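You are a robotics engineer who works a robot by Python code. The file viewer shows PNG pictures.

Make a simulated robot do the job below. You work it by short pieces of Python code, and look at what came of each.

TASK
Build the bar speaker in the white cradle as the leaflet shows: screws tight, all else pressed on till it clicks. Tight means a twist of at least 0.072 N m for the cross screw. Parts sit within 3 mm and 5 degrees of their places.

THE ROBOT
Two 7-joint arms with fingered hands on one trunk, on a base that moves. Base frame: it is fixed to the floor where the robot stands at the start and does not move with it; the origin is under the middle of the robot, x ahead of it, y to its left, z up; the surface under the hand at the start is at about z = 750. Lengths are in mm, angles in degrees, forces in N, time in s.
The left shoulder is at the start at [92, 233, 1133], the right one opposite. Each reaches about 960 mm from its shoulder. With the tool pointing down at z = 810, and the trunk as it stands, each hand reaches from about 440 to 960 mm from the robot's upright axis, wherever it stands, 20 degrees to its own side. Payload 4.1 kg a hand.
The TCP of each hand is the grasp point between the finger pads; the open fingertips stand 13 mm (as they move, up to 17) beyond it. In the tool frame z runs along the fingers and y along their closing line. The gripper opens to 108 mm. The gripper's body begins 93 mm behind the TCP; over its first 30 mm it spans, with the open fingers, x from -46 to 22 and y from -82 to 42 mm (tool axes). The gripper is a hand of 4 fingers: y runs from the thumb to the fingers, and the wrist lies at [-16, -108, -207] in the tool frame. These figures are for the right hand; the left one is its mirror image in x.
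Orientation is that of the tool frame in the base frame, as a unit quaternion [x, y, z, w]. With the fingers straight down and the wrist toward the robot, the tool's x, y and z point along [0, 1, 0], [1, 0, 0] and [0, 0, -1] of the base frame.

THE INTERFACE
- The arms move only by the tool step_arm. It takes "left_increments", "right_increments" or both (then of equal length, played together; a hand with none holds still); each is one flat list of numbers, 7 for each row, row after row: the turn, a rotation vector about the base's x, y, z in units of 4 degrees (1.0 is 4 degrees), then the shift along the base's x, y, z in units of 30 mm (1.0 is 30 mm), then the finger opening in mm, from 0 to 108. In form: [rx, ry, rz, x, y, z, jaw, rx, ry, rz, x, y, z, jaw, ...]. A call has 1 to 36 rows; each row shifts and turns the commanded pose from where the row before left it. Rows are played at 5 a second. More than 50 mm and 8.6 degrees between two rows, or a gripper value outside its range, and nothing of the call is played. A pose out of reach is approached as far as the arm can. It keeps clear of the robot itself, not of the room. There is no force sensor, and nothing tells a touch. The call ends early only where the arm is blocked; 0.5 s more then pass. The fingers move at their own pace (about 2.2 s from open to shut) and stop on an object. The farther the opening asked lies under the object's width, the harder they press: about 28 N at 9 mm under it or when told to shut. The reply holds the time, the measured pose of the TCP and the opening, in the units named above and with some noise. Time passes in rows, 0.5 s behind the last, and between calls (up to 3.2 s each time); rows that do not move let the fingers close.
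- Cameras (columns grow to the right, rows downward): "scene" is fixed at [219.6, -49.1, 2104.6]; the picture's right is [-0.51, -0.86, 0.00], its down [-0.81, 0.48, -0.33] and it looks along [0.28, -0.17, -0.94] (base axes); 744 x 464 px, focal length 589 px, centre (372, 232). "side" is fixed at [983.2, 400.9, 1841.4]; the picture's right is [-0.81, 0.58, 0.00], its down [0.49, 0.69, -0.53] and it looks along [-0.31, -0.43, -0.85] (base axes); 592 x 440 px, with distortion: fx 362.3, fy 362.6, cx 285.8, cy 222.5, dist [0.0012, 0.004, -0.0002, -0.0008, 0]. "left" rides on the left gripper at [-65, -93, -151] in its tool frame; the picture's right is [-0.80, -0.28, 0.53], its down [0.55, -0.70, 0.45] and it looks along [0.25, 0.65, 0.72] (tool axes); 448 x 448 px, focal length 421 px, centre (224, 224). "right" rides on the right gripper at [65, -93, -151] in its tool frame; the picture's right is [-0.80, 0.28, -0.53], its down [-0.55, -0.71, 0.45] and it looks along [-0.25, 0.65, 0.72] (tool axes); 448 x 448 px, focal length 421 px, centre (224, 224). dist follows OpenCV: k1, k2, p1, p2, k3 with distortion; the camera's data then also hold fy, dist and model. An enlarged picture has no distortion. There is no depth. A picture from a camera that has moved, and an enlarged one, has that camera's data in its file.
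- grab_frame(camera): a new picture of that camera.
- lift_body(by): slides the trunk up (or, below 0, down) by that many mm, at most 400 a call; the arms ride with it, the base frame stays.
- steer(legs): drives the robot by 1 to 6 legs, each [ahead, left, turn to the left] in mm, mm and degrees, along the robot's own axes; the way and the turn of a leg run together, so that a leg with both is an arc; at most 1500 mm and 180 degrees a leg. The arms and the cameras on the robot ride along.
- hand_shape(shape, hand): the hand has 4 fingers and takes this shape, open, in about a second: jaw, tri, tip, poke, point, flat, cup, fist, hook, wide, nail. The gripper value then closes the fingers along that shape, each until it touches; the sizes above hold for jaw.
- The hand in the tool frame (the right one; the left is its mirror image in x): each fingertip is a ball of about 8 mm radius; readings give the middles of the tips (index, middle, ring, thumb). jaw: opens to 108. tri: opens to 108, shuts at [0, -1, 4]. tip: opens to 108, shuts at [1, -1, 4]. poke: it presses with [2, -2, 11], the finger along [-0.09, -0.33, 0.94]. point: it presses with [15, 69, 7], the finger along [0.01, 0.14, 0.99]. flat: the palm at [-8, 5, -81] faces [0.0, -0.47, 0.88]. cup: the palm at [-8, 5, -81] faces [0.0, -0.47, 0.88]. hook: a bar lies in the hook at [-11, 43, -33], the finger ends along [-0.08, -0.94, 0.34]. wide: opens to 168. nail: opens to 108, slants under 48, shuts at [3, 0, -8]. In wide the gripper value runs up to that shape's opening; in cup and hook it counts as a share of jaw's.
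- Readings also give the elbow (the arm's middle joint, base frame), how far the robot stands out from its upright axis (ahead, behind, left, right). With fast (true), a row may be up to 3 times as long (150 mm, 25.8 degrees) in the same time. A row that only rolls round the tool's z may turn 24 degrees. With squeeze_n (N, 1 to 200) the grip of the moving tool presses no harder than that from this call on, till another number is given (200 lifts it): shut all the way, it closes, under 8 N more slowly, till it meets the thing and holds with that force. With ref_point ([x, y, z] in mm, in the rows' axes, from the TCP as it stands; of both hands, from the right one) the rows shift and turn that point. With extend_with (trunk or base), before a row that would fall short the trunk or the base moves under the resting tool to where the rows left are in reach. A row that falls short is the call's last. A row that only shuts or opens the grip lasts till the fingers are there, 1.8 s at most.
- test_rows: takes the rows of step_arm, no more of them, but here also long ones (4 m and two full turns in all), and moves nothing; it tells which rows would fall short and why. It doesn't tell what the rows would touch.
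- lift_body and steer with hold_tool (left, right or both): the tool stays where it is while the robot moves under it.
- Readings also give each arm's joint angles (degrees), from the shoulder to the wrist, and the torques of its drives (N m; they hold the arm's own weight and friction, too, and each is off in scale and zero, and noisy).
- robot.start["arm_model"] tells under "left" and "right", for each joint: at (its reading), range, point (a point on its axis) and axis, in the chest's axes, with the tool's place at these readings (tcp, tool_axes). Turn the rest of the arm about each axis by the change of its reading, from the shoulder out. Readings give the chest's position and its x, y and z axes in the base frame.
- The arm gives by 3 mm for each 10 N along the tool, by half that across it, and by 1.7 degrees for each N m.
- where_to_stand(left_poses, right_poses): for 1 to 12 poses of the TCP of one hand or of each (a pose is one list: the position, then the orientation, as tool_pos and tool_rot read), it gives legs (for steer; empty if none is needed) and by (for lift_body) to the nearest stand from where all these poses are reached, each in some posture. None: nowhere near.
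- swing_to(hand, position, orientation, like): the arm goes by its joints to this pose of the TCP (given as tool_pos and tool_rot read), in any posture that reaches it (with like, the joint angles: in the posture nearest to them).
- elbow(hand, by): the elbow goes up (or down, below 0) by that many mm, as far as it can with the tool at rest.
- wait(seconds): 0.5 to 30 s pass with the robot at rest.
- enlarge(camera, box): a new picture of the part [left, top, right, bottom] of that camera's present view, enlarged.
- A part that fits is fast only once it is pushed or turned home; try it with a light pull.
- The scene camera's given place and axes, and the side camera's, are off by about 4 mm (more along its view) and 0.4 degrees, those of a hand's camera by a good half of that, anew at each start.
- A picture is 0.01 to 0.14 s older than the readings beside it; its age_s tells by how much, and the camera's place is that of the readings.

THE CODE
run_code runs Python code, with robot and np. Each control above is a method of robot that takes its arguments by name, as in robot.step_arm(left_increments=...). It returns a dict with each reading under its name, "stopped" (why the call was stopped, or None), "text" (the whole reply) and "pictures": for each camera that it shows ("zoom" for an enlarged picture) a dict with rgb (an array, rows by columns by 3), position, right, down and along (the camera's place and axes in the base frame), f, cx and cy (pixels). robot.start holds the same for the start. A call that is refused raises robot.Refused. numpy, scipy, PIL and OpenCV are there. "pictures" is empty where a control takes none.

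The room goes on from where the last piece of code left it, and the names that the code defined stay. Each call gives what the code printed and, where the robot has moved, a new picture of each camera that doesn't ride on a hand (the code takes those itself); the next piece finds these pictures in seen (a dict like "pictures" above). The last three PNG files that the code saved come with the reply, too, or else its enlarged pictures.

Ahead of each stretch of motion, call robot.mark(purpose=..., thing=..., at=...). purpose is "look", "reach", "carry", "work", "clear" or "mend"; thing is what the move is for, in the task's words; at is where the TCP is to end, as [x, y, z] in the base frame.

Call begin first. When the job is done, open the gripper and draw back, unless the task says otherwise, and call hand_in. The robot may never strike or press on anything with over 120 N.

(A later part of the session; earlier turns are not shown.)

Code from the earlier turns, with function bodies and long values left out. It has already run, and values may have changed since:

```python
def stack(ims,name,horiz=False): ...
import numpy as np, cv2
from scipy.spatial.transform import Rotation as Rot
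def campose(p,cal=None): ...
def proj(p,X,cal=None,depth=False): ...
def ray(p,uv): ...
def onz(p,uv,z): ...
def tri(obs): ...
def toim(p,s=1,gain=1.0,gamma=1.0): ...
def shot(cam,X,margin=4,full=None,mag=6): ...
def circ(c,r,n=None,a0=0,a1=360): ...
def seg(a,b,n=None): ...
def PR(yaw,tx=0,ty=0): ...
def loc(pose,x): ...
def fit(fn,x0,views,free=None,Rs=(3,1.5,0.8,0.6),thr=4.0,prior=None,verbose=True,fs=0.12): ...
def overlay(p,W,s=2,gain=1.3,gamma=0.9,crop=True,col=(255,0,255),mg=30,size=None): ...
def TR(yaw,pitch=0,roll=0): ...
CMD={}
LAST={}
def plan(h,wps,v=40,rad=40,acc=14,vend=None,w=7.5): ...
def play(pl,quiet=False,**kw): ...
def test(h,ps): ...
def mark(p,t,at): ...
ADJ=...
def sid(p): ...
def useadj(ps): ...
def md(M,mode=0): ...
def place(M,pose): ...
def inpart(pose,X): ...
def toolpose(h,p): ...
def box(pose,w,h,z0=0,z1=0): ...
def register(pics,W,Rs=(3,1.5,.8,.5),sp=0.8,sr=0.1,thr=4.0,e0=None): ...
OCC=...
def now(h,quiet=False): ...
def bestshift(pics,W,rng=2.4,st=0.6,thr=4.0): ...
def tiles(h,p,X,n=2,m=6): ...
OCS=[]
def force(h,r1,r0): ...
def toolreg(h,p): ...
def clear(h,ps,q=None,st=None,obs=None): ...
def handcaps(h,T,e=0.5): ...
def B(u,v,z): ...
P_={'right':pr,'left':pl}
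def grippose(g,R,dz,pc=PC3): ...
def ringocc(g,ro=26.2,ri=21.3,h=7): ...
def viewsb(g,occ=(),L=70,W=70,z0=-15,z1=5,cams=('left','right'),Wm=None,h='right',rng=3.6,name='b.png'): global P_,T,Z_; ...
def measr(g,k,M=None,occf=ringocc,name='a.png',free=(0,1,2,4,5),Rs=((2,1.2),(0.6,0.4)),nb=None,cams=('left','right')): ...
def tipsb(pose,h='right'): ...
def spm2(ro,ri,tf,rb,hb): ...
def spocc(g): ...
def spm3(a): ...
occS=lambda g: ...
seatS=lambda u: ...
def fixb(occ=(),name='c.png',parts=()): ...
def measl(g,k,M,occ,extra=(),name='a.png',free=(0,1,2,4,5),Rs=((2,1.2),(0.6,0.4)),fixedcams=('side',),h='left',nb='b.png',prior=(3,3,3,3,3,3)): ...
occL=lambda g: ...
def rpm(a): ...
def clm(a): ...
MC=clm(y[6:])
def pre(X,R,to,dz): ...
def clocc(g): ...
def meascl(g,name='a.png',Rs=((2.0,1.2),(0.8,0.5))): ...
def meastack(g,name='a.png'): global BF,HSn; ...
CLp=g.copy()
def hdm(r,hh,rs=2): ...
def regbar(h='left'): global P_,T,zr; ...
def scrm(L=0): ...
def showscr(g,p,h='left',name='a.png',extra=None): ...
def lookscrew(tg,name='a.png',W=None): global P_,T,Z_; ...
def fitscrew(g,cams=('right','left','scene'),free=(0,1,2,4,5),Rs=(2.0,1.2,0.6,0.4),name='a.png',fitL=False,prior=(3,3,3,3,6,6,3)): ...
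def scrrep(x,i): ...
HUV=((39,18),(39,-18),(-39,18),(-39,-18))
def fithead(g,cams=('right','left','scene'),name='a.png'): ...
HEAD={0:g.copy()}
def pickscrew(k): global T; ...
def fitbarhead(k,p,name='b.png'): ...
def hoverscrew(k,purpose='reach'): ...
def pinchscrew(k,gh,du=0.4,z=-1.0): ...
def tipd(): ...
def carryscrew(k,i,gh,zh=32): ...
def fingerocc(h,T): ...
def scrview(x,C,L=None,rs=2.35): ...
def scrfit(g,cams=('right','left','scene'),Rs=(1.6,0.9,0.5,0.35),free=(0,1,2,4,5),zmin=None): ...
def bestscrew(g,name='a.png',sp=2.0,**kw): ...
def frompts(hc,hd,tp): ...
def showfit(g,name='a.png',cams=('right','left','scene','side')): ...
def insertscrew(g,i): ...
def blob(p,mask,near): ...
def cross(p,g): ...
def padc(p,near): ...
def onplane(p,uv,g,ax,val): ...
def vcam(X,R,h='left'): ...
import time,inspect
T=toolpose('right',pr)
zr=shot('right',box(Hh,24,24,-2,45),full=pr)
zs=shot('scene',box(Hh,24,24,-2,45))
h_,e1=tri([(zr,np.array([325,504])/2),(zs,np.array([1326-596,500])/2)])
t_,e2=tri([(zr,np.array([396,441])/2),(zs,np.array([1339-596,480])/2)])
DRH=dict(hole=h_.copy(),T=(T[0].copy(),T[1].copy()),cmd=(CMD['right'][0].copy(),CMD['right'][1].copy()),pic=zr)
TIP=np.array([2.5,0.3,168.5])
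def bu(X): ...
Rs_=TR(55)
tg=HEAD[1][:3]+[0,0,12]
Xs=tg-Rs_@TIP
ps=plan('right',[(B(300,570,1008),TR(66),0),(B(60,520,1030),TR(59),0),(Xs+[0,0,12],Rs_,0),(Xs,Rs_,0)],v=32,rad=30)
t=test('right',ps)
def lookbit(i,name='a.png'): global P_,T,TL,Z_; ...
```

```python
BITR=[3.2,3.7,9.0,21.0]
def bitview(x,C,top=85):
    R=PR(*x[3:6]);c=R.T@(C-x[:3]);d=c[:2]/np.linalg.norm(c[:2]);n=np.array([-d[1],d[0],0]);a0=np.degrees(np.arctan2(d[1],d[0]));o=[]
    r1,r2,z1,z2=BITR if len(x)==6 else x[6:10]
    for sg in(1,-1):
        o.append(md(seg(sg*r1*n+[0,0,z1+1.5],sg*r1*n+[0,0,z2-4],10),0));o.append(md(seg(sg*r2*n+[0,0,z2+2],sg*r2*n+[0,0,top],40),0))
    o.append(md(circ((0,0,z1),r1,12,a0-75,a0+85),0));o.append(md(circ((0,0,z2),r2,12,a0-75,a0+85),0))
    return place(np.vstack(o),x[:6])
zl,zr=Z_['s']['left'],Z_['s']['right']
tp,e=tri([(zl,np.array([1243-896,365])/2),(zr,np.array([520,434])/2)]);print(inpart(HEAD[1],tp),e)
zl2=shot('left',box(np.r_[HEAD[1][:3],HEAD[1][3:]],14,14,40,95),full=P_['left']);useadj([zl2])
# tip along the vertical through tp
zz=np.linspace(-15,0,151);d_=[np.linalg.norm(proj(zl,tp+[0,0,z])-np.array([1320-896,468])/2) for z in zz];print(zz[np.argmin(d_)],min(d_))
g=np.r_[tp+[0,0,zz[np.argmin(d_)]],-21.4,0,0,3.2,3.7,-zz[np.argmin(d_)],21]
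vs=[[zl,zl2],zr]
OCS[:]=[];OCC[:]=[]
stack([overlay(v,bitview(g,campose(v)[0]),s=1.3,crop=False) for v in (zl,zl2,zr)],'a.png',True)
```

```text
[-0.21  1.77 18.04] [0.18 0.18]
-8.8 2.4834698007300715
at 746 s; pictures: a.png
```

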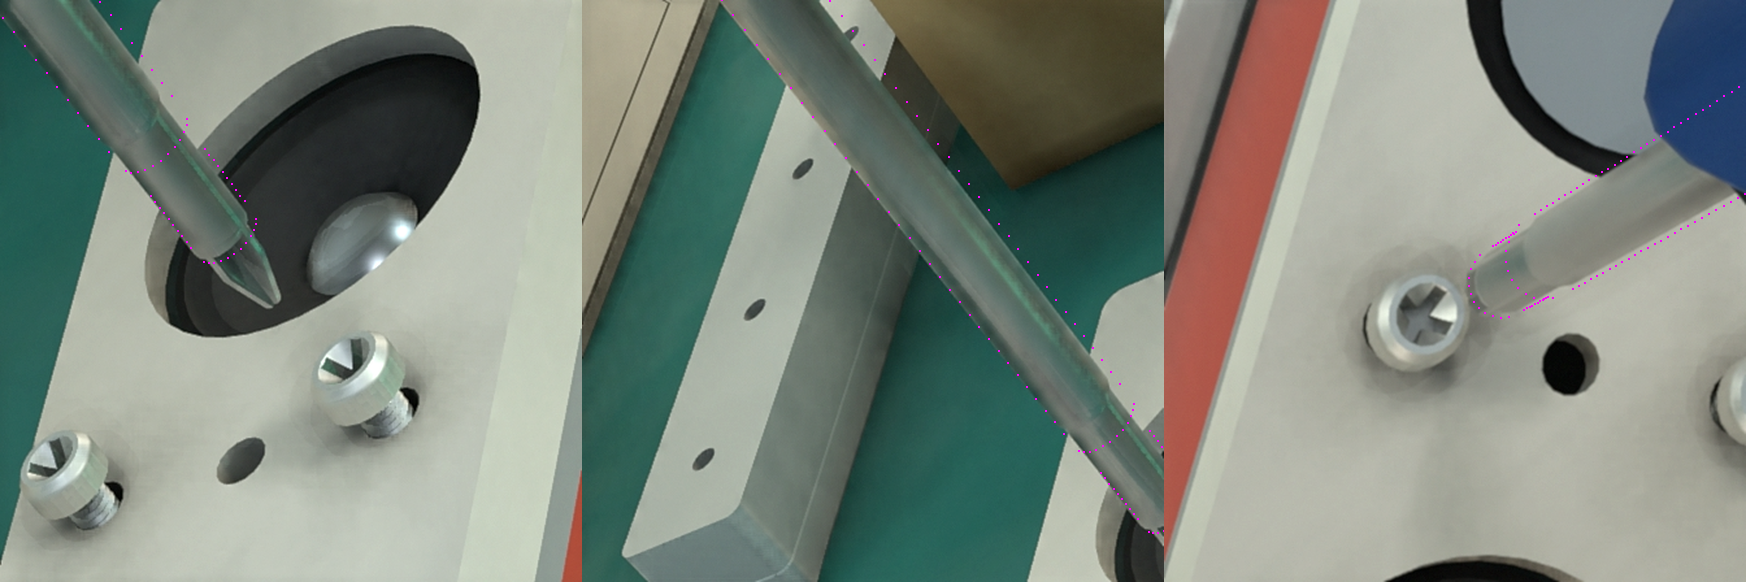

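```python
g=np.r_[tp+[0,0,-8.8],-21.4,0,0,2.65,3.05,8.8,26]
def bitpad(y,i):
    v=vs[i];v=v[0] if isinstance(v,list) else v
    return bitview(y,campose(v)[0],top=(80,62)[i])
y,ms=fit(bitpad,g,vs,free=(0,1,2,4,5,6,7,9),Rs=(1.2,0.7,0.4,0.3),verbose=False)
print(inpart(HEAD[1],y[:3]).round(2),y[3:].round(2))
stack([overlay(v,bitview(y,campose(v)[0],t),s=1.3,crop=False) for v,t in ((zl,80),(zl2,80),(zr,62))],'a.png',True)
print('tip in tool',T[1].T@(y[:3]-T[0]),'axis in tool',T[1].T@PR(*y[3:6])[:,2])
print(proj(zl,y[:3])*2+[896,0])
```

```text
[-0.39  1.96  9.9 ] [-21.4   -0.06  -0.22   2.98   3.39   8.8   23.7 ]
tip in tool [  1.71   0.35 169.62] axis in tool [ 0.  0. -1.]
[1315.3   460.89]
at 746 s; pictures: a.png
```

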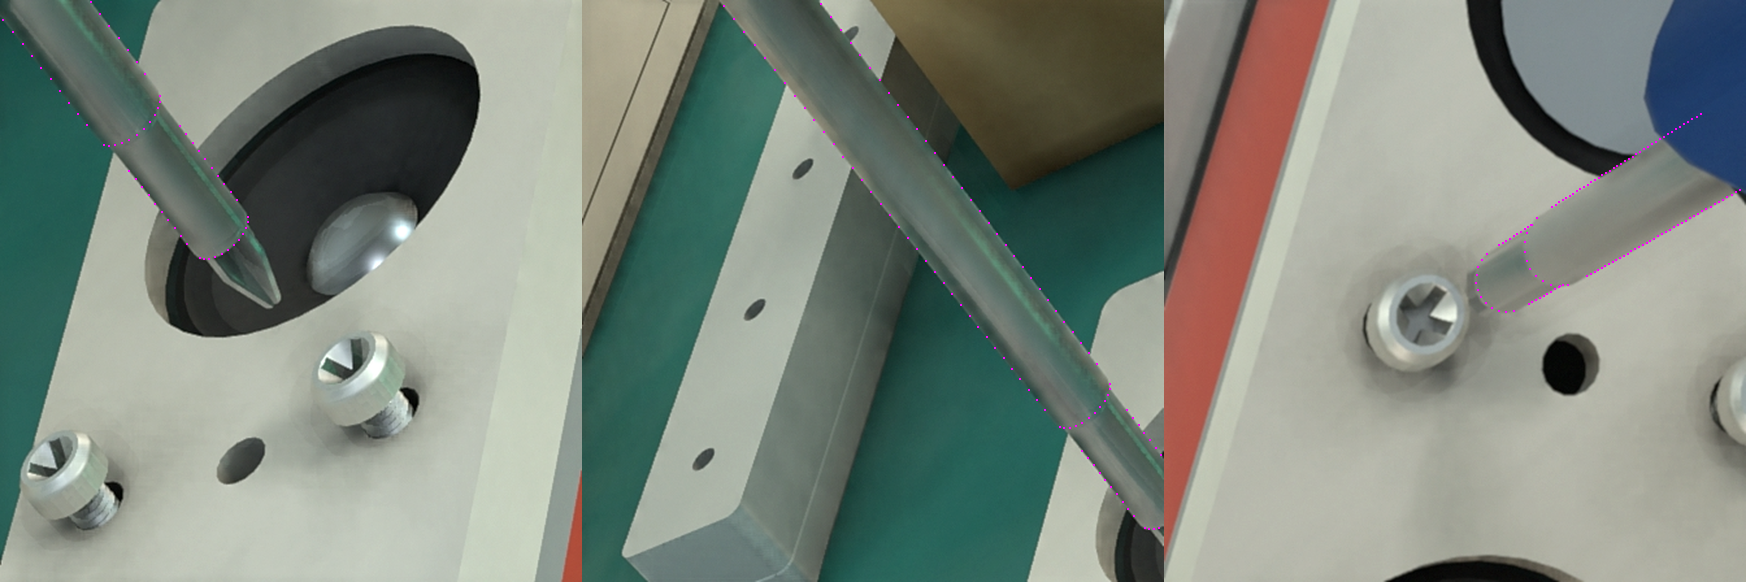

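```python
BITR=[2.98,3.39,9.1,24.0];TIP=T[1].T@(y[:3]-[0,0,0.3]-T[0]);AXT=T[1].T@PR(*y[3:6])[:,2]
def fitbit(i,name='a.png',head=True,g0=None):
    global BIT,HD
    zl,zr=Z_['s']['left'],Z_['s']['right'];tip=T[0]+T[1]@TIP
    zl2=shot('left',box(np.r_[tip,HEAD[i][3:]],12,12,22,75),full=P_['left']);useadj([zl2]);vs=[[zl,zl2],zr];OCS[:]=handcaps('left',TL,0);OCC[:]=[]
    g=np.r_[tip,BIT[3:6] if 'BIT' in globals() else (-21.4,0,0)]
    y,ms=fit(lambda y,k:bitview(y,campose((zl,zr)[k])[0],top=(76,60)[k]),g,vs,free=(0,1,2,4,5),Rs=(1.6,0.8,0.5,0.3),verbose=False);BIT=y
    hd=np.array(HEAD[i] if g0 is None else g0,float)
    if head:
        OCS[:]=handcaps('left',TL,0)+[(y[:3]+[0,0,1],y[:3]+[0,0,6],1.8),(y[:3]+[0,0,7],y[:3]+[0,0,90],3.5)]
        hd,ms=fit(lambda x,k:scrview(x,campose((zl,zr)[k])[0])[40:],hd,[zl,zr],free=(0,1,2),Rs=(1.5,0.8,0.5,0.35),verbose=False)
    OCS[:]=[];HD=hd
    hc=np.r_[loc(CLp,[*HUV[i],0]),CLp[3],0,0]
    print('head in hole',inpart(hc,hd[:3]).round(2),'tip in hole',inpart(hc,y[:3]).round(2),'tilt',y[4:6].round(2),'tip in tool',(T[1].T@(y[:3]-T[0])).round(2))
    if name:stack([overlay(v,np.vstack([bitview(y,campose(v)[0],40),scrview(hd,campose(v)[0])[40:]]),s=2,crop=False,gain=1.2) for v in (zr,zl)],name,True)
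    return y,hd
y,hd=fitbit(1,None)
X,R,J=CMD['right'];d=hd[:3]+[0,0,1.2]-y[:3]
ps=[(X+[d[0],d[1],d[2]*0.5],R,0),(X+d,R,0)]
mark('work','cross screw',X+d-[0,0,12])
r=play({'right':ps},True);r0=dict(LAST)
lookbit(1);y,hd=fitbit(1)
```

```text
head in hole [0.39 0.94 7.41] tip in hole [-0.17  2.75 17.12] tilt [-0.06 -0.22] tip in tool [  1.7    0.36 169.91]
reg [-0.06 -0.01  0.05  0.73 -1.61  0.3 ] 238 / 240
reg [ 0.01 -0.02 -0.01 -0.   -0.23  0.36] 275 / 281
tip vs head [0.8  0.44 1.14]
head in hole [0.35 0.87 7.43] tip in hole [1.27 2.1  8.71] tilt [ 0.51 -0.3 ] tip in tool [  0.81   0.32 169.86]
at 748 s; pictures: scene, side, a.png
```

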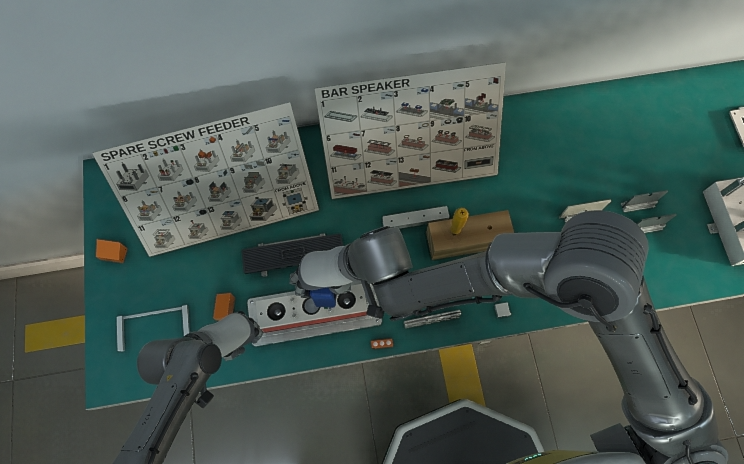

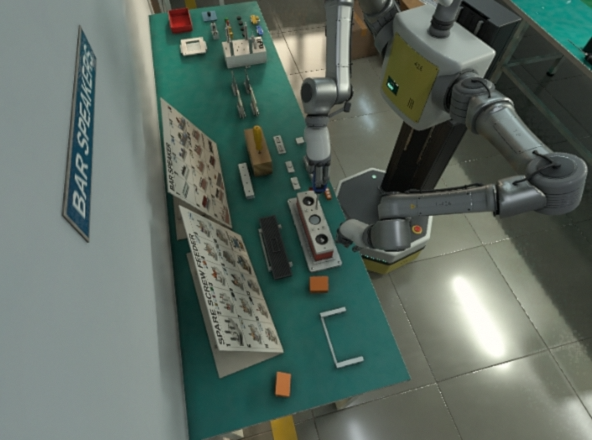

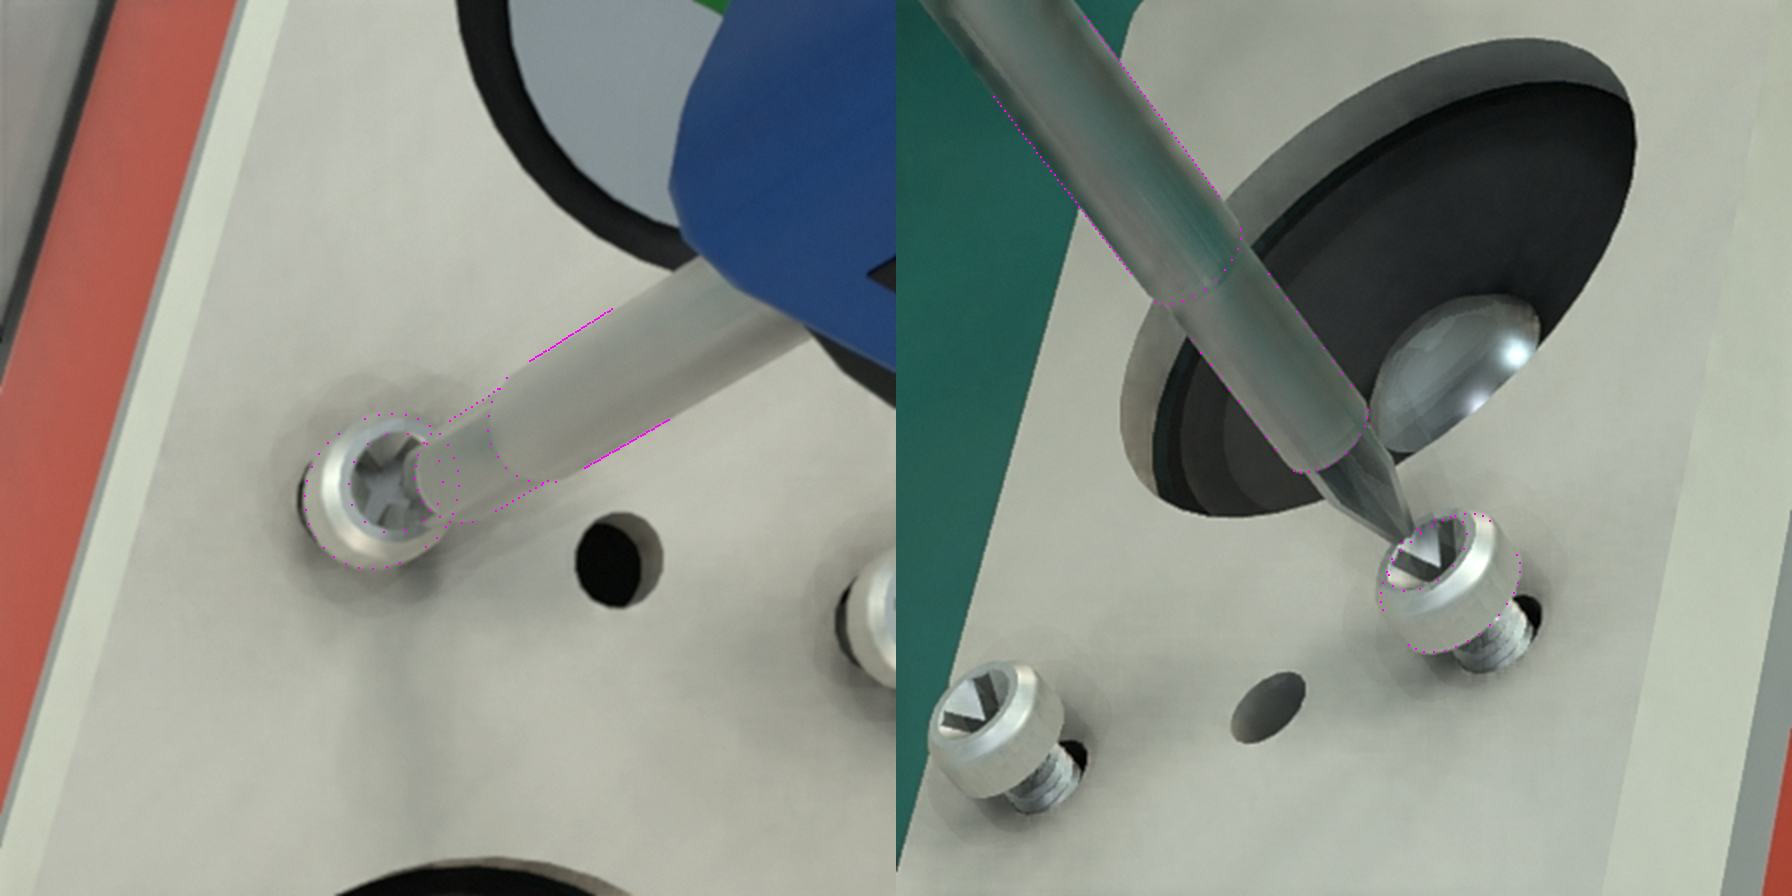

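```python
def drpic():
    return robot.enlarge(camera='right',box=[70,300,220,450-2])['pictures']['zoom']
q1=drpic();toim(q1,2,1.3).save('a.png')
def padtool():
    p=P_['right'];q=shot('right',np.array([T[0]+T[1]@v for v in ([-20,-22,-30],[20,-22,-30],[-20,-22,65],[20,-22,65],[20,22,65])]),full=p)
    im=q['rgb'].astype(float);X0,R0=toolpose('right',q)
    pc_=padc(q,X0+R0@[8,-18,30]);C=R0.T@(q['position']-X0);d=ray(q,pc_)@R0
    P=C+d*((-18-C[1])/d[:,1])[:,None];return P
print(padtool().round(2)[:6])
print(LAST['right_fingertips'],T[0],TL[0])
print(Rot.from_matrix(T[1]@Rs_.T).as_rotvec(degrees=True))
```

```text
[[ -3.63 -18.   -20.96]
 [ -5.91 -18.   -12.99]
 [  9.94 -18.   -11.01]
 [  9.13 -18.    54.9 ]
 [-16.48 -18.    54.22]
 [-17.24 -18.    52.26]]
[[10.1, 25.2, 5.3], [-9.6, 26.2, 3.9], [-27.4, -3.6, -70.8], [-1.8, -26.1, 3.2]] [ 497.11 -106.87 1008.74] [513.41  81.   869.12]
[-0.15  0.05  0.02]
at 748 s; pictures: a.png
```

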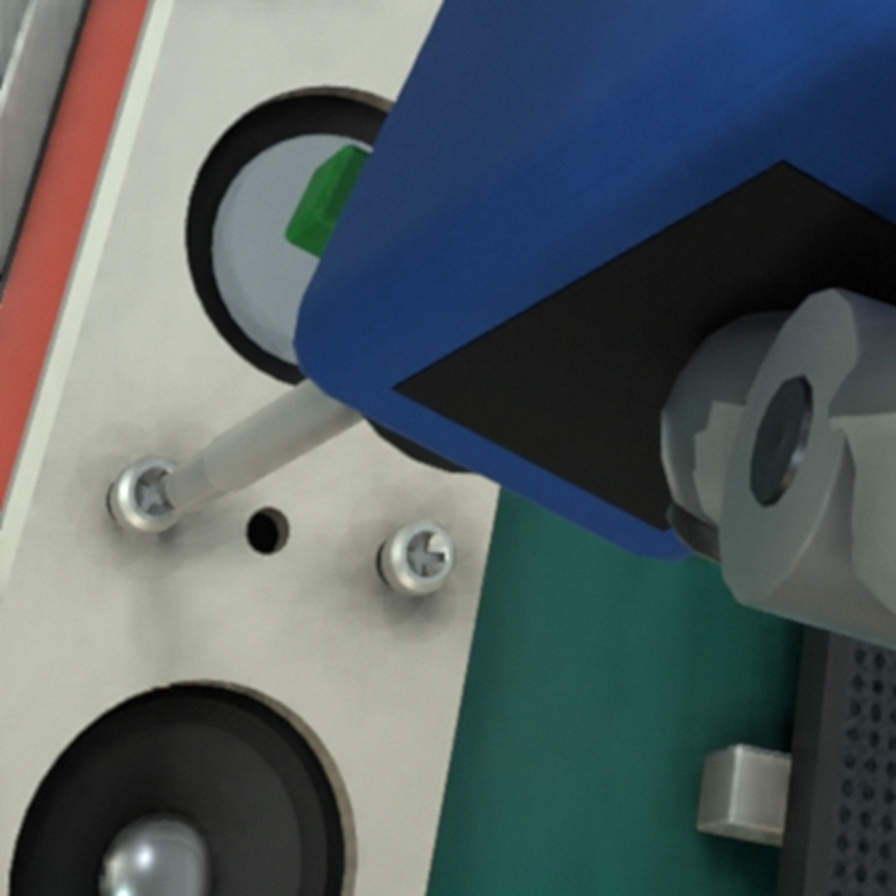

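```python
def intool(q,uv,yv=-18):
    X0,R0=toolpose('right',q);C=R0.T@(q['position']-X0);d=ray(q,np.array(uv,float))@R0;return C+d*((yv-C[1])/d[1])
q0=dict(DRH['pic']);print(intool(q0,[842/2,238/2]).round(2))
q=shot('right',box(np.r_[HEAD[1][:2],CLp[2],HEAD[1][3:]],16,16,-2,34),full=P_['right']);print(intool(q,[866/2,273/2]).round(2))
print(padtool().round(2)[2:4])
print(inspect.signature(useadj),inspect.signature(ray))
```

```text
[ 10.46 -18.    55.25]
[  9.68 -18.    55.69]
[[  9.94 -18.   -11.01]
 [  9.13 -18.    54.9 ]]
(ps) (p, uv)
at 748 s; pictures: 5392_zoom.png, 5393_zoom.png
```

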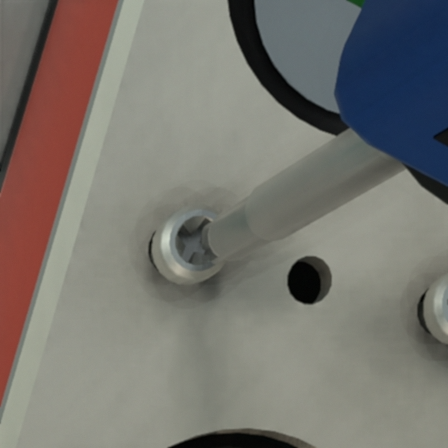

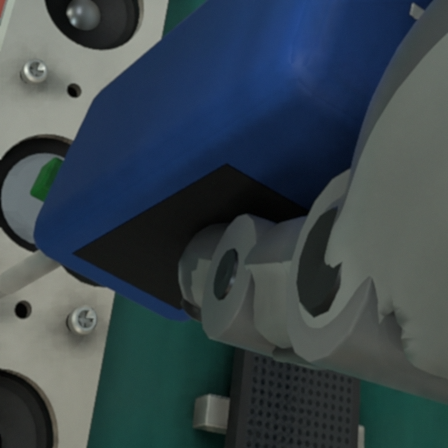

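```python
X,R,J=CMD['right'];Q=PR(-21.38);d=Q@np.array([-1.0,-1.9,0])
ps=[(X+d+[0,0,-z],R,0) for z in (0.8,2.8,4.8,6.3,7.5)]
r=play({'right':ps},True)
print(force('right',LAST,r0),LAST['right_fingertips'])
lookbit(1);y,hd=fitbit(1)
```

```text
[-0.68  1.43 -9.1 ] [[10.1, 25.2, 5.3], [-9.6, 26.2, 3.9], [-27.4, -3.6, -70.8], [-1.8, -26.1, 3.2]]
reg [-0.06  0.01  0.02  1.2  -0.42 -0.42] 215 / 218
reg [ 0.01 -0.01 -0.03  0.11 -0.16  0.31] 287 / 294
tip vs head [-0.26 -1.98 -3.63]
head in hole [-0.75  0.14  6.83] tip in hole [-1.41 -0.25  4.24] tilt [0.47 0.53] tip in tool [  1.1    1.93 169.57]
at 753 s; pictures: scene, side, a.png
```

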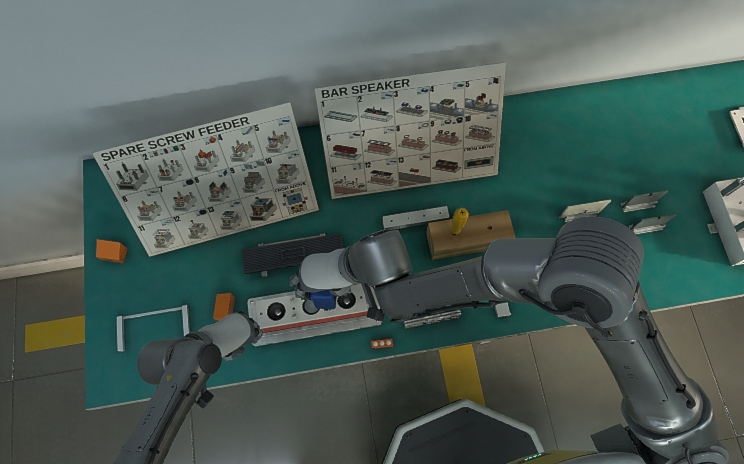

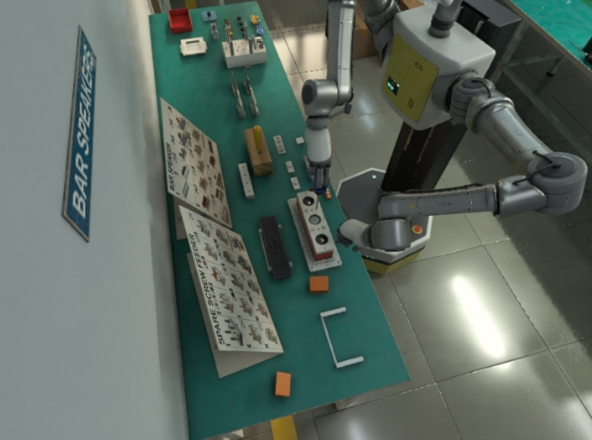

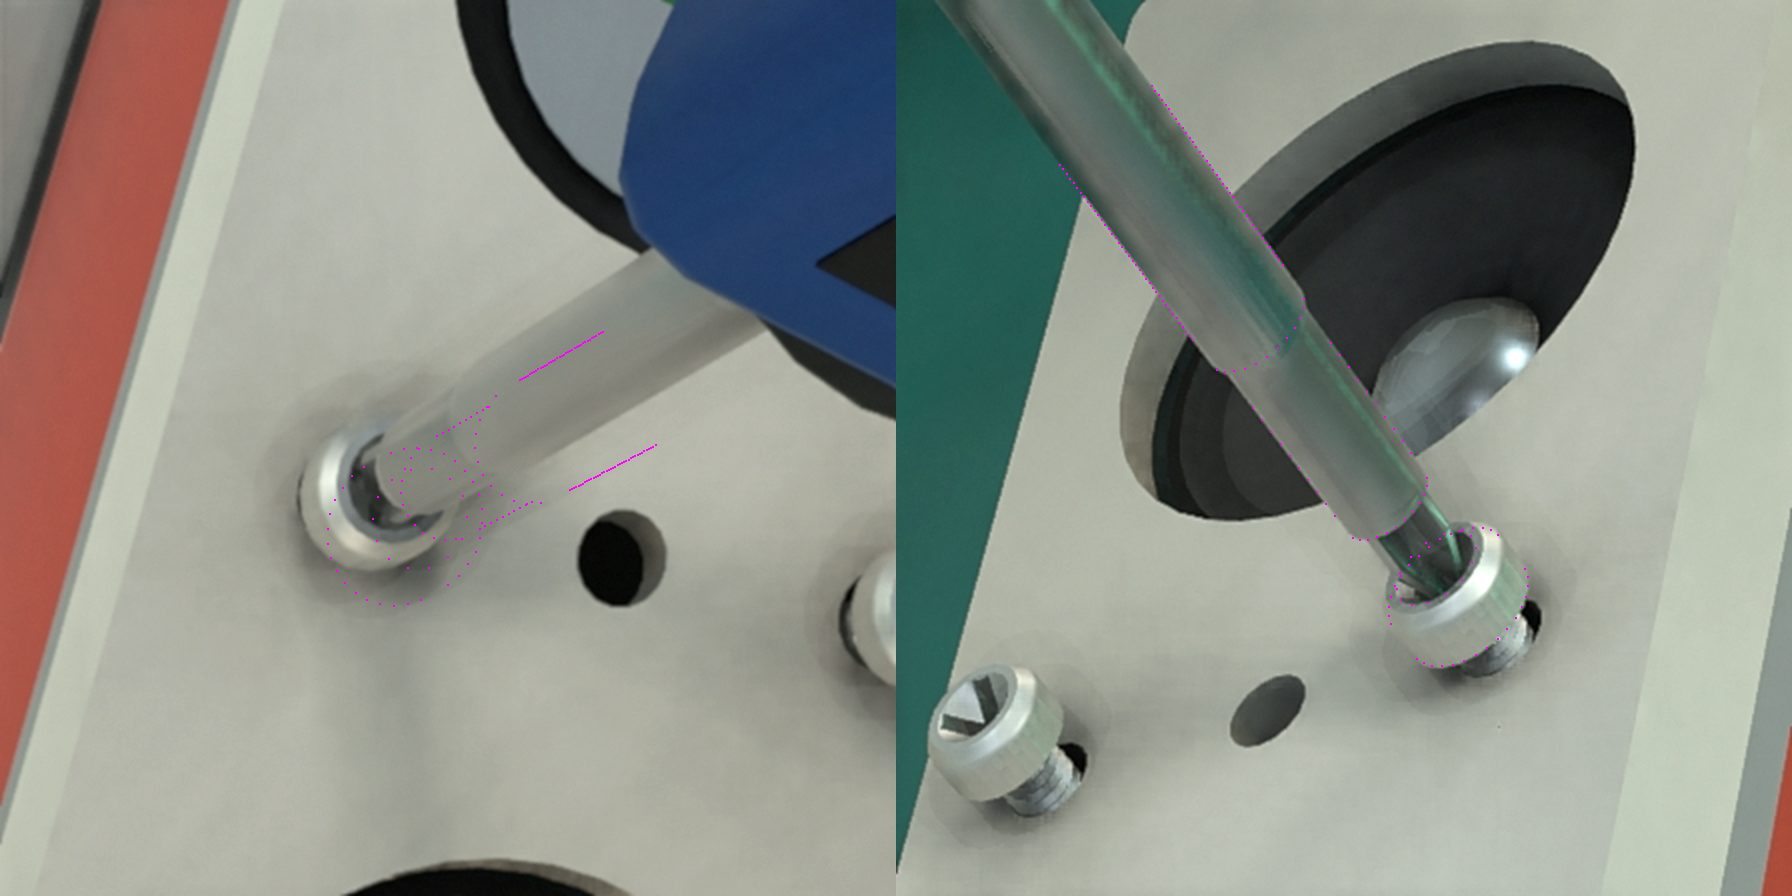

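```python
print([ (c,sid(Z_['s'][c]),sid(P_[c]),Z_['s'][c].get('adj')) for c in ('right','left')])
lookbit(1)
zl,zr=Z_['s']['left'],Z_['s']['right']
hc=np.r_[loc(CLp,[*HUV[1],0]),CLp[3],0,0]
Wd=np.vstack([place(md(circ((0,0,0),2.82,24),0),hc),place(md(circ((0,18,0),2.82,24),0),hc)])
stack([overlay(v,Wd,s=2,crop=False,gain=1.2) for v in (zr,zl)],'a.png',True)
print([ (c,sid(Z_['s'][c]),sid(P_[c]),Z_['s'][c].get('adj')) for c in ('right','left')])
print({k:v for k,v in zl.items() if k!='rgb'})
```

```text
[('right', ('right', np.float64(386.4), np.float64(-142.5), np.float64(1154.1)), ('right', np.float64(385.9), np.float64(-144.6), np.float64(1155.0)), None), ('left', ('left', np.float64(433.2), np.float64(162.1), np.float64(1020.6)), ('left', np.float64(433.1), np.float64(162.1), np.float64(1020.5)), None)]
reg [-0.02 -0.02 -0.01 -0.03 -1.41  0.18] 224 / 225
reg [ 0.01 -0.02 -0.02  0.03 -0.13  0.33] 271 / 277
tip vs head [ 0.23 -1.99 -5.05]
[('right', ('right', np.float64(386.7), np.float64(-142.9), np.float64(1152.9)), ('right', np.float64(388.3), np.float64(-144.0), np.float64(1153.5)), None), ('left', ('left', np.float64(433.3), np.float64(162.1), np.float64(1020.6)), ('left', np.float64(433.2), np.float64(162.1), np.float64(1020.6)), None)]
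{'position': array([ 433.3,  162.1, 1020.6]), 'right': array([-0.83,  0.14, -0.53]), 'down': array([ 0.42,  0.79, -0.45]), 'along': array([ 0.36, -0.6 , -0.71]), 'f': 2516.5, 'cx': 224.0, 'cy': 1081.2, 'age_s': 0.025, 'cam': 'left', '_R': array([[-0.83,  0.42,  0.36],
       [ 0.14,  0.79, -0.6 ],
       [-0.53, -0.45, -0.71]])}
at 759 s; pictures: a.png
```

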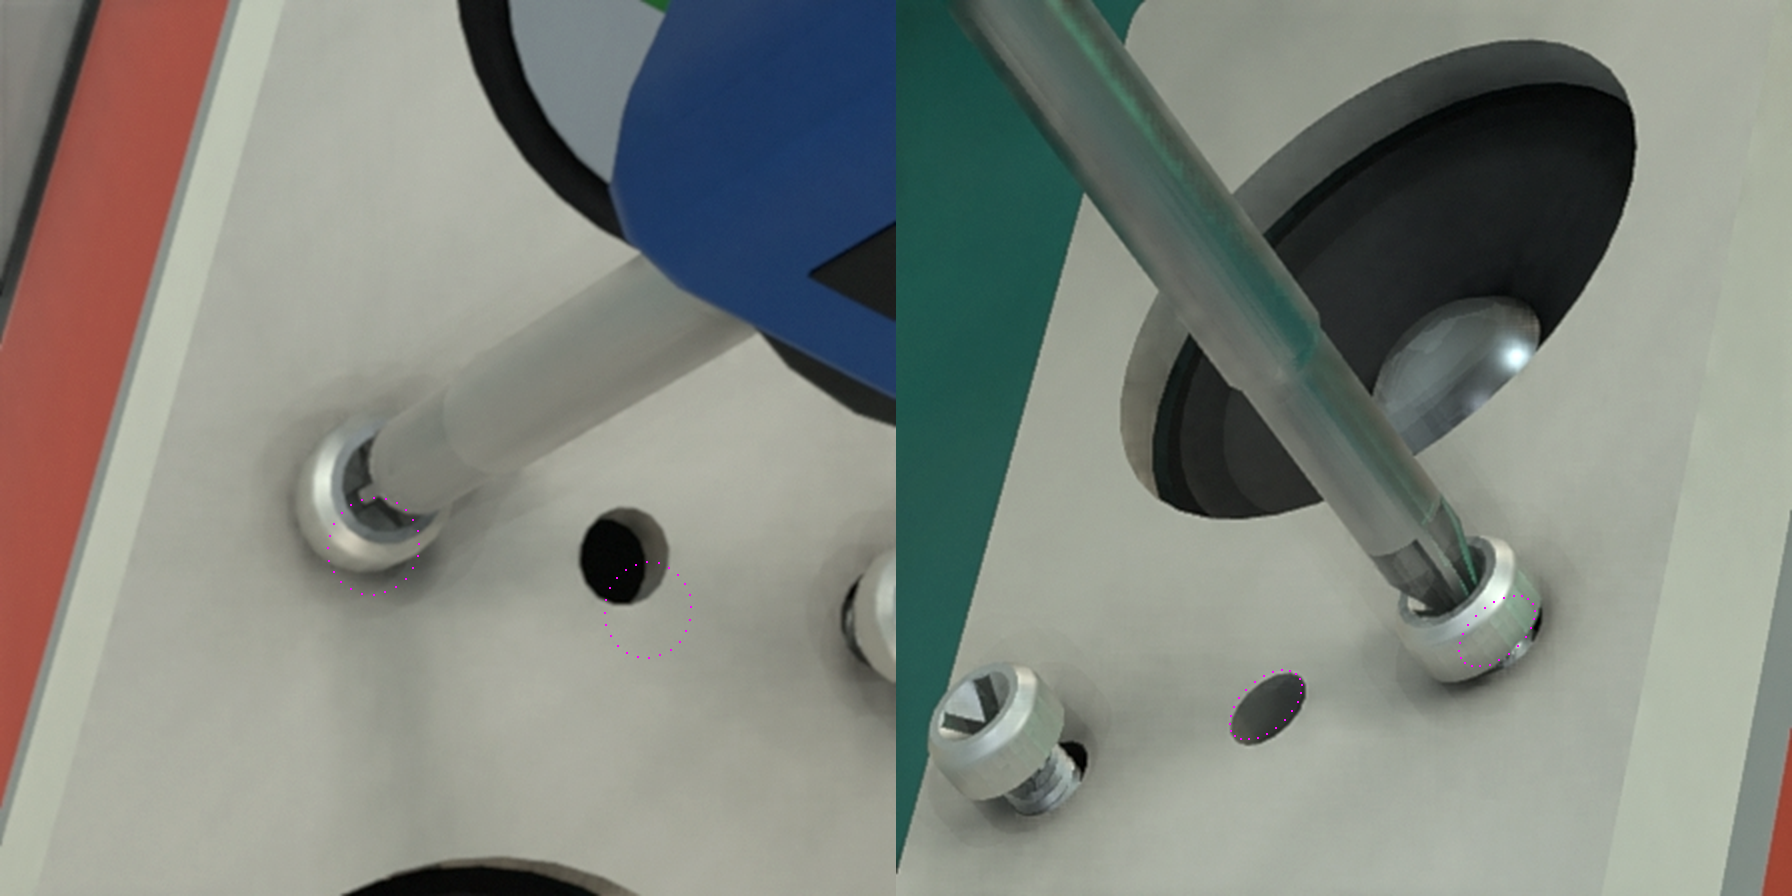

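```python
print('before',force('right',LAST,r0))
X,R,J=CMD['right']
ps=[(X+[0,0,-z],R,0) for z in (0.8,1.6,2.3,2.9,3.5,3.5,3.5,3.5,3.5,3.5)]
r=play({'right':ps},True)
print(force('right',LAST,r0),LAST['right_fingertips'],LAST.get('time'))
def quick(i,n=3,cams=('left',)):
    ims=[];tg=HEAD[i];bx=box(np.r_[tg[:2],CLp[2],tg[3:]],16,16,-2,20)
    for c in cams:
        p=P_[c];uv=proj(p,np.r_[tg[:2],CLp[2]+8]);b=[int(uv[0])-30,int(uv[1])-30,int(uv[0])+30,int(uv[1])+30]
        for k in range(n):
            rr=robot.enlarge(camera=c,box=b);q=rr['pictures']['zoom'];ims.append(toim(q,1.3,1.2));print(rr['text'][:60].replace('\n',' '))
    return ims
stack(quick(1),'a.png',True)
```

```text
before [-0.68  1.43 -9.1 ]
[-0.19  0.74 -9.55] [[10.4, 24.9, 4.1], [-9.6, 26.2, 3.9], [-27.4, -3.6, -70.8], [-1.8, -26.1, 3.2]] None
7.47 times; it has an f, cx and cy of its own
7.47 times; it has an f, cx and cy of its own
7.47 times; it has an f, cx and cy of its own
at 762 s; pictures: scene, side, a.png
```

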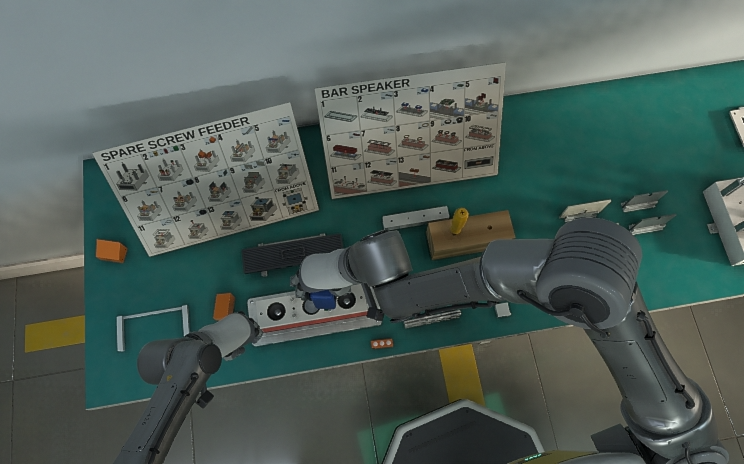

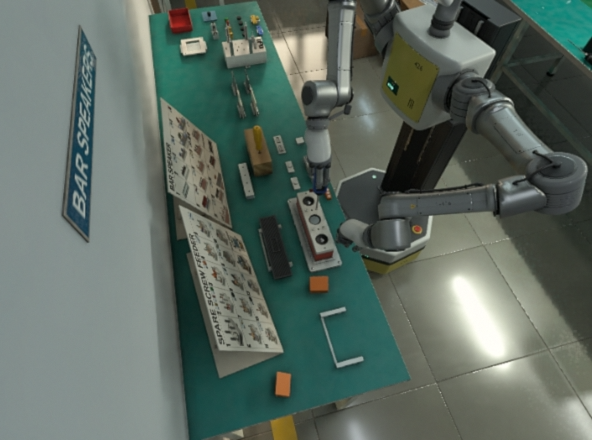

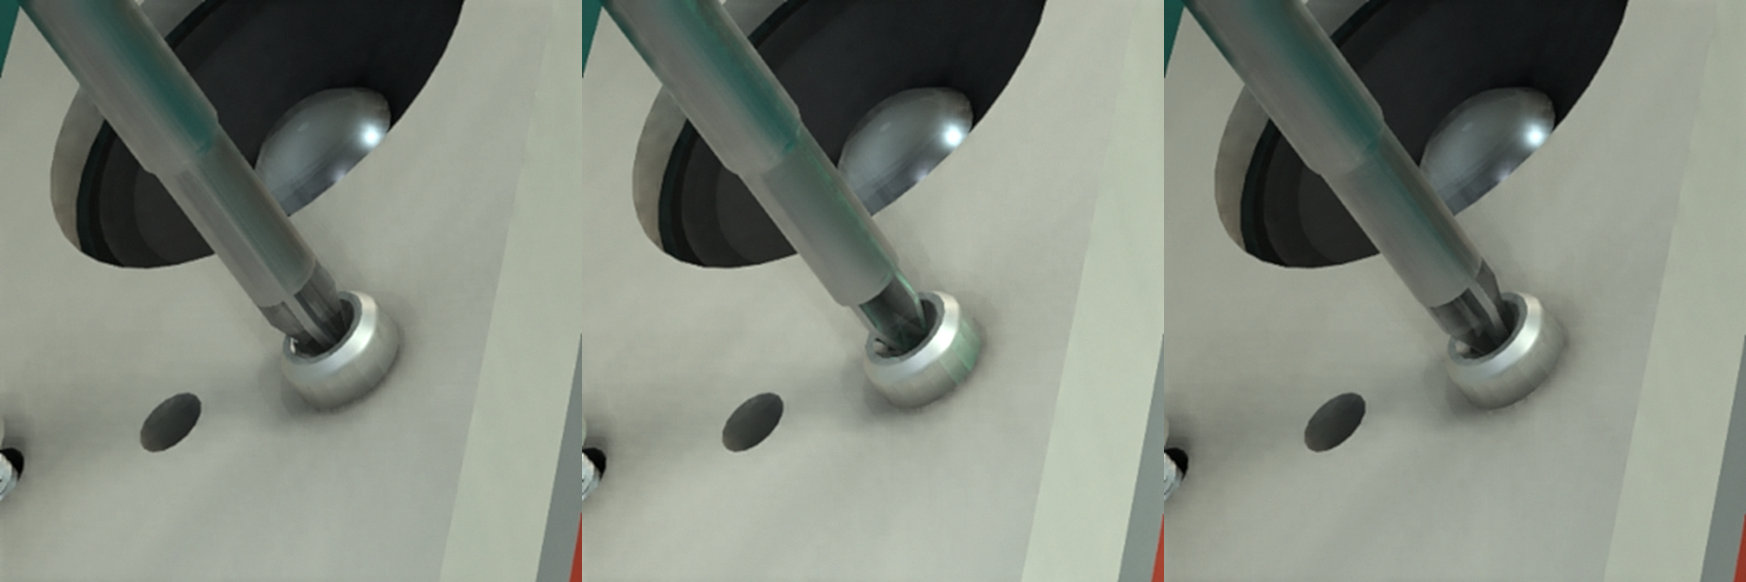

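```python
def quick(i,n=3,c='left',w=14,dz=5,s=1.0):
    ims=[];tg=HEAD[i];p=P_[c];uv=proj(p,np.r_[tg[:2],CLp[2]+dz]);b=[int(uv[0])-w,int(uv[1])-w,int(uv[0])+w,int(uv[1])+w]
    for k in range(n):
        rr=robot.enlarge(camera=c,box=b);q=rr['pictures']['zoom'];ims.append(toim(q,s,1.2));print(q['position'],q['age_s'],end=' ')
    return ims
stack(quick(1,4),'a.png',True);stack(quick(1,4,'right'),'b.png',True)
```

```text
[ 432.9  161.9 1020.8] 0.024 [ 432.9  161.9 1020.7] 0.025 [ 433.2  162.1 1020.5] 0.035 [ 433.3  162.2 1020.5] 0.025 [ 387.8 -144.8 1152.3] 0.037 [ 387.8 -144.8 1152. ] 0.037 [ 388.8 -143.8 1150. ] 0.027 [ 388.9 -143.7 1150.1] 0.041
at 765 s; pictures: a.png, b.png
```

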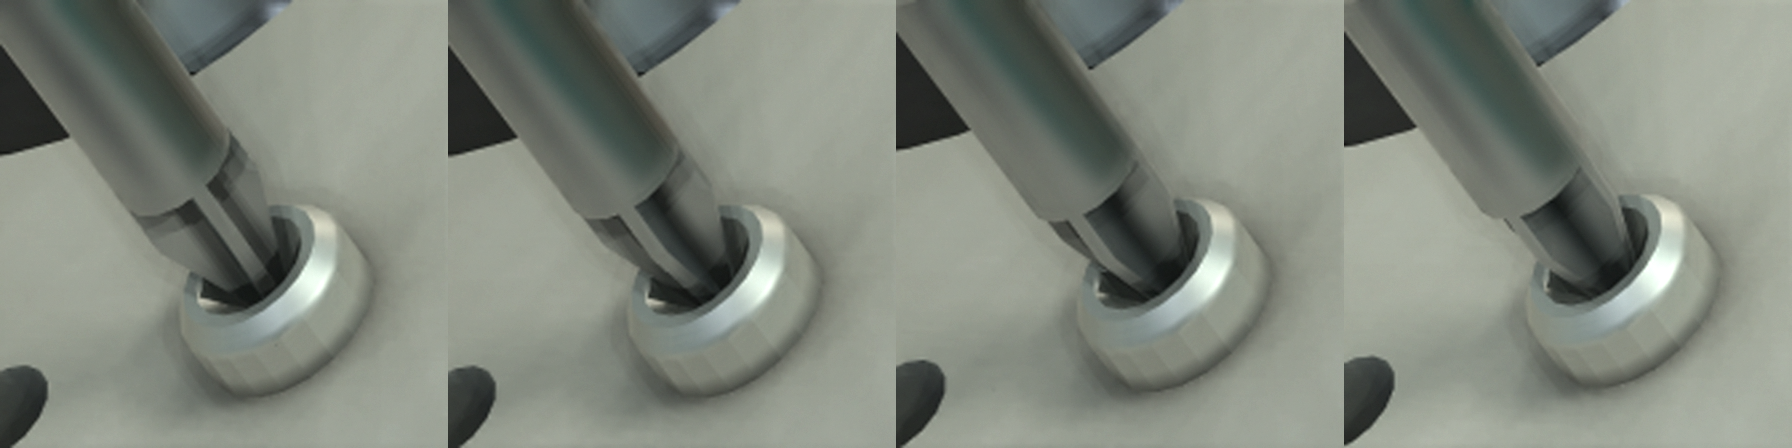

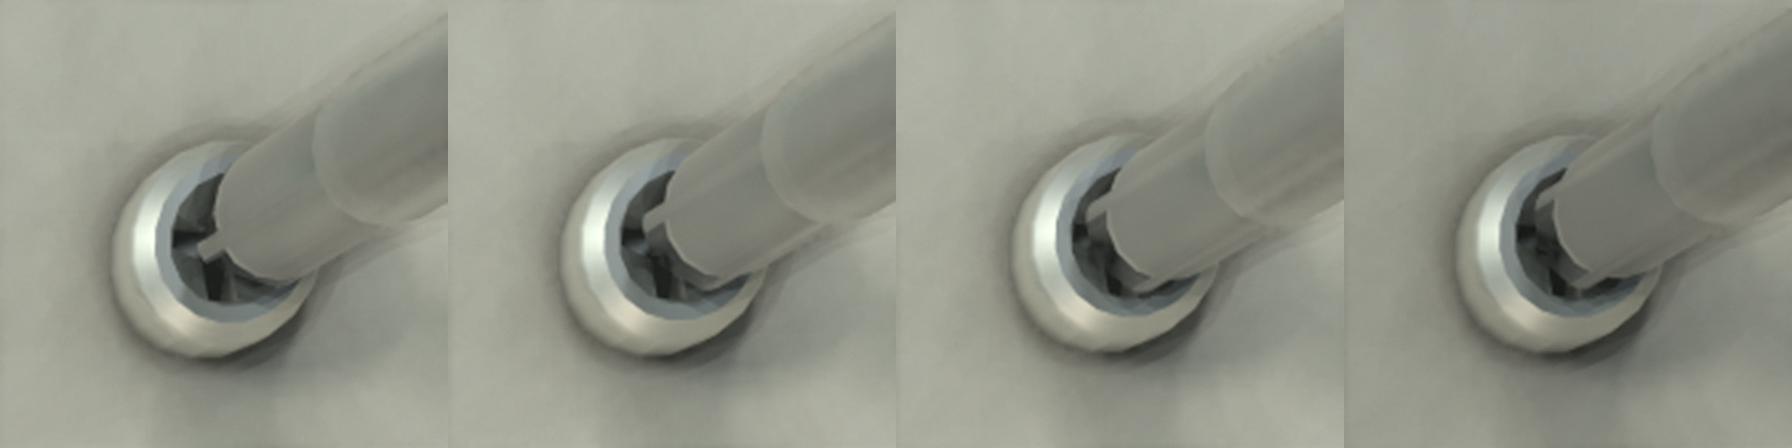

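```python
A_=quick(1,1)+quick(1,1,'right')
X,R,J=CMD['right']
ps=[(X+[0,0,-z],R,0) for z in (1.7,3.4,5,5,5)]
r=play({'right':ps},True)
print(force('right',LAST,r0),LAST['right_fingertips'],np.array(LAST['right_joint torques'])-np.array(r0['right_joint torques']))
L_=quick(1,3);R_=quick(1,3,'right')
stack([A_[0]]+L_,'a.png',True);stack([A_[1]]+R_,'b.png',True)
```

```text
[ 433.2  162.1 1020.5] 0.025 [ 388.9 -143.6 1150.5] 0.048 [ -0.91   2.36 -15.68] [[10.1, 25.8, 4.1], [-9.6, 26.2, 3.9], [-27.4, -3.6, -70.8], [-1.8, -26.1, 3.2]] [-9.23 -3.39 -2.88  4.63  0.23 -1.42 -0.06]
[ 433.   161.6 1022.9] 0.024 [ 433.   161.6 1022.9] 0.014 [ 433.1  161.7 1022.8] 0.038 [ 388.7 -143.6 1149.5] 0.027 [ 387.5 -142.8 1149.9] 0.041 [ 387.6 -142.8 1149.9] 0.021
at 769 s; pictures: scene, side, a.png, b.png
```

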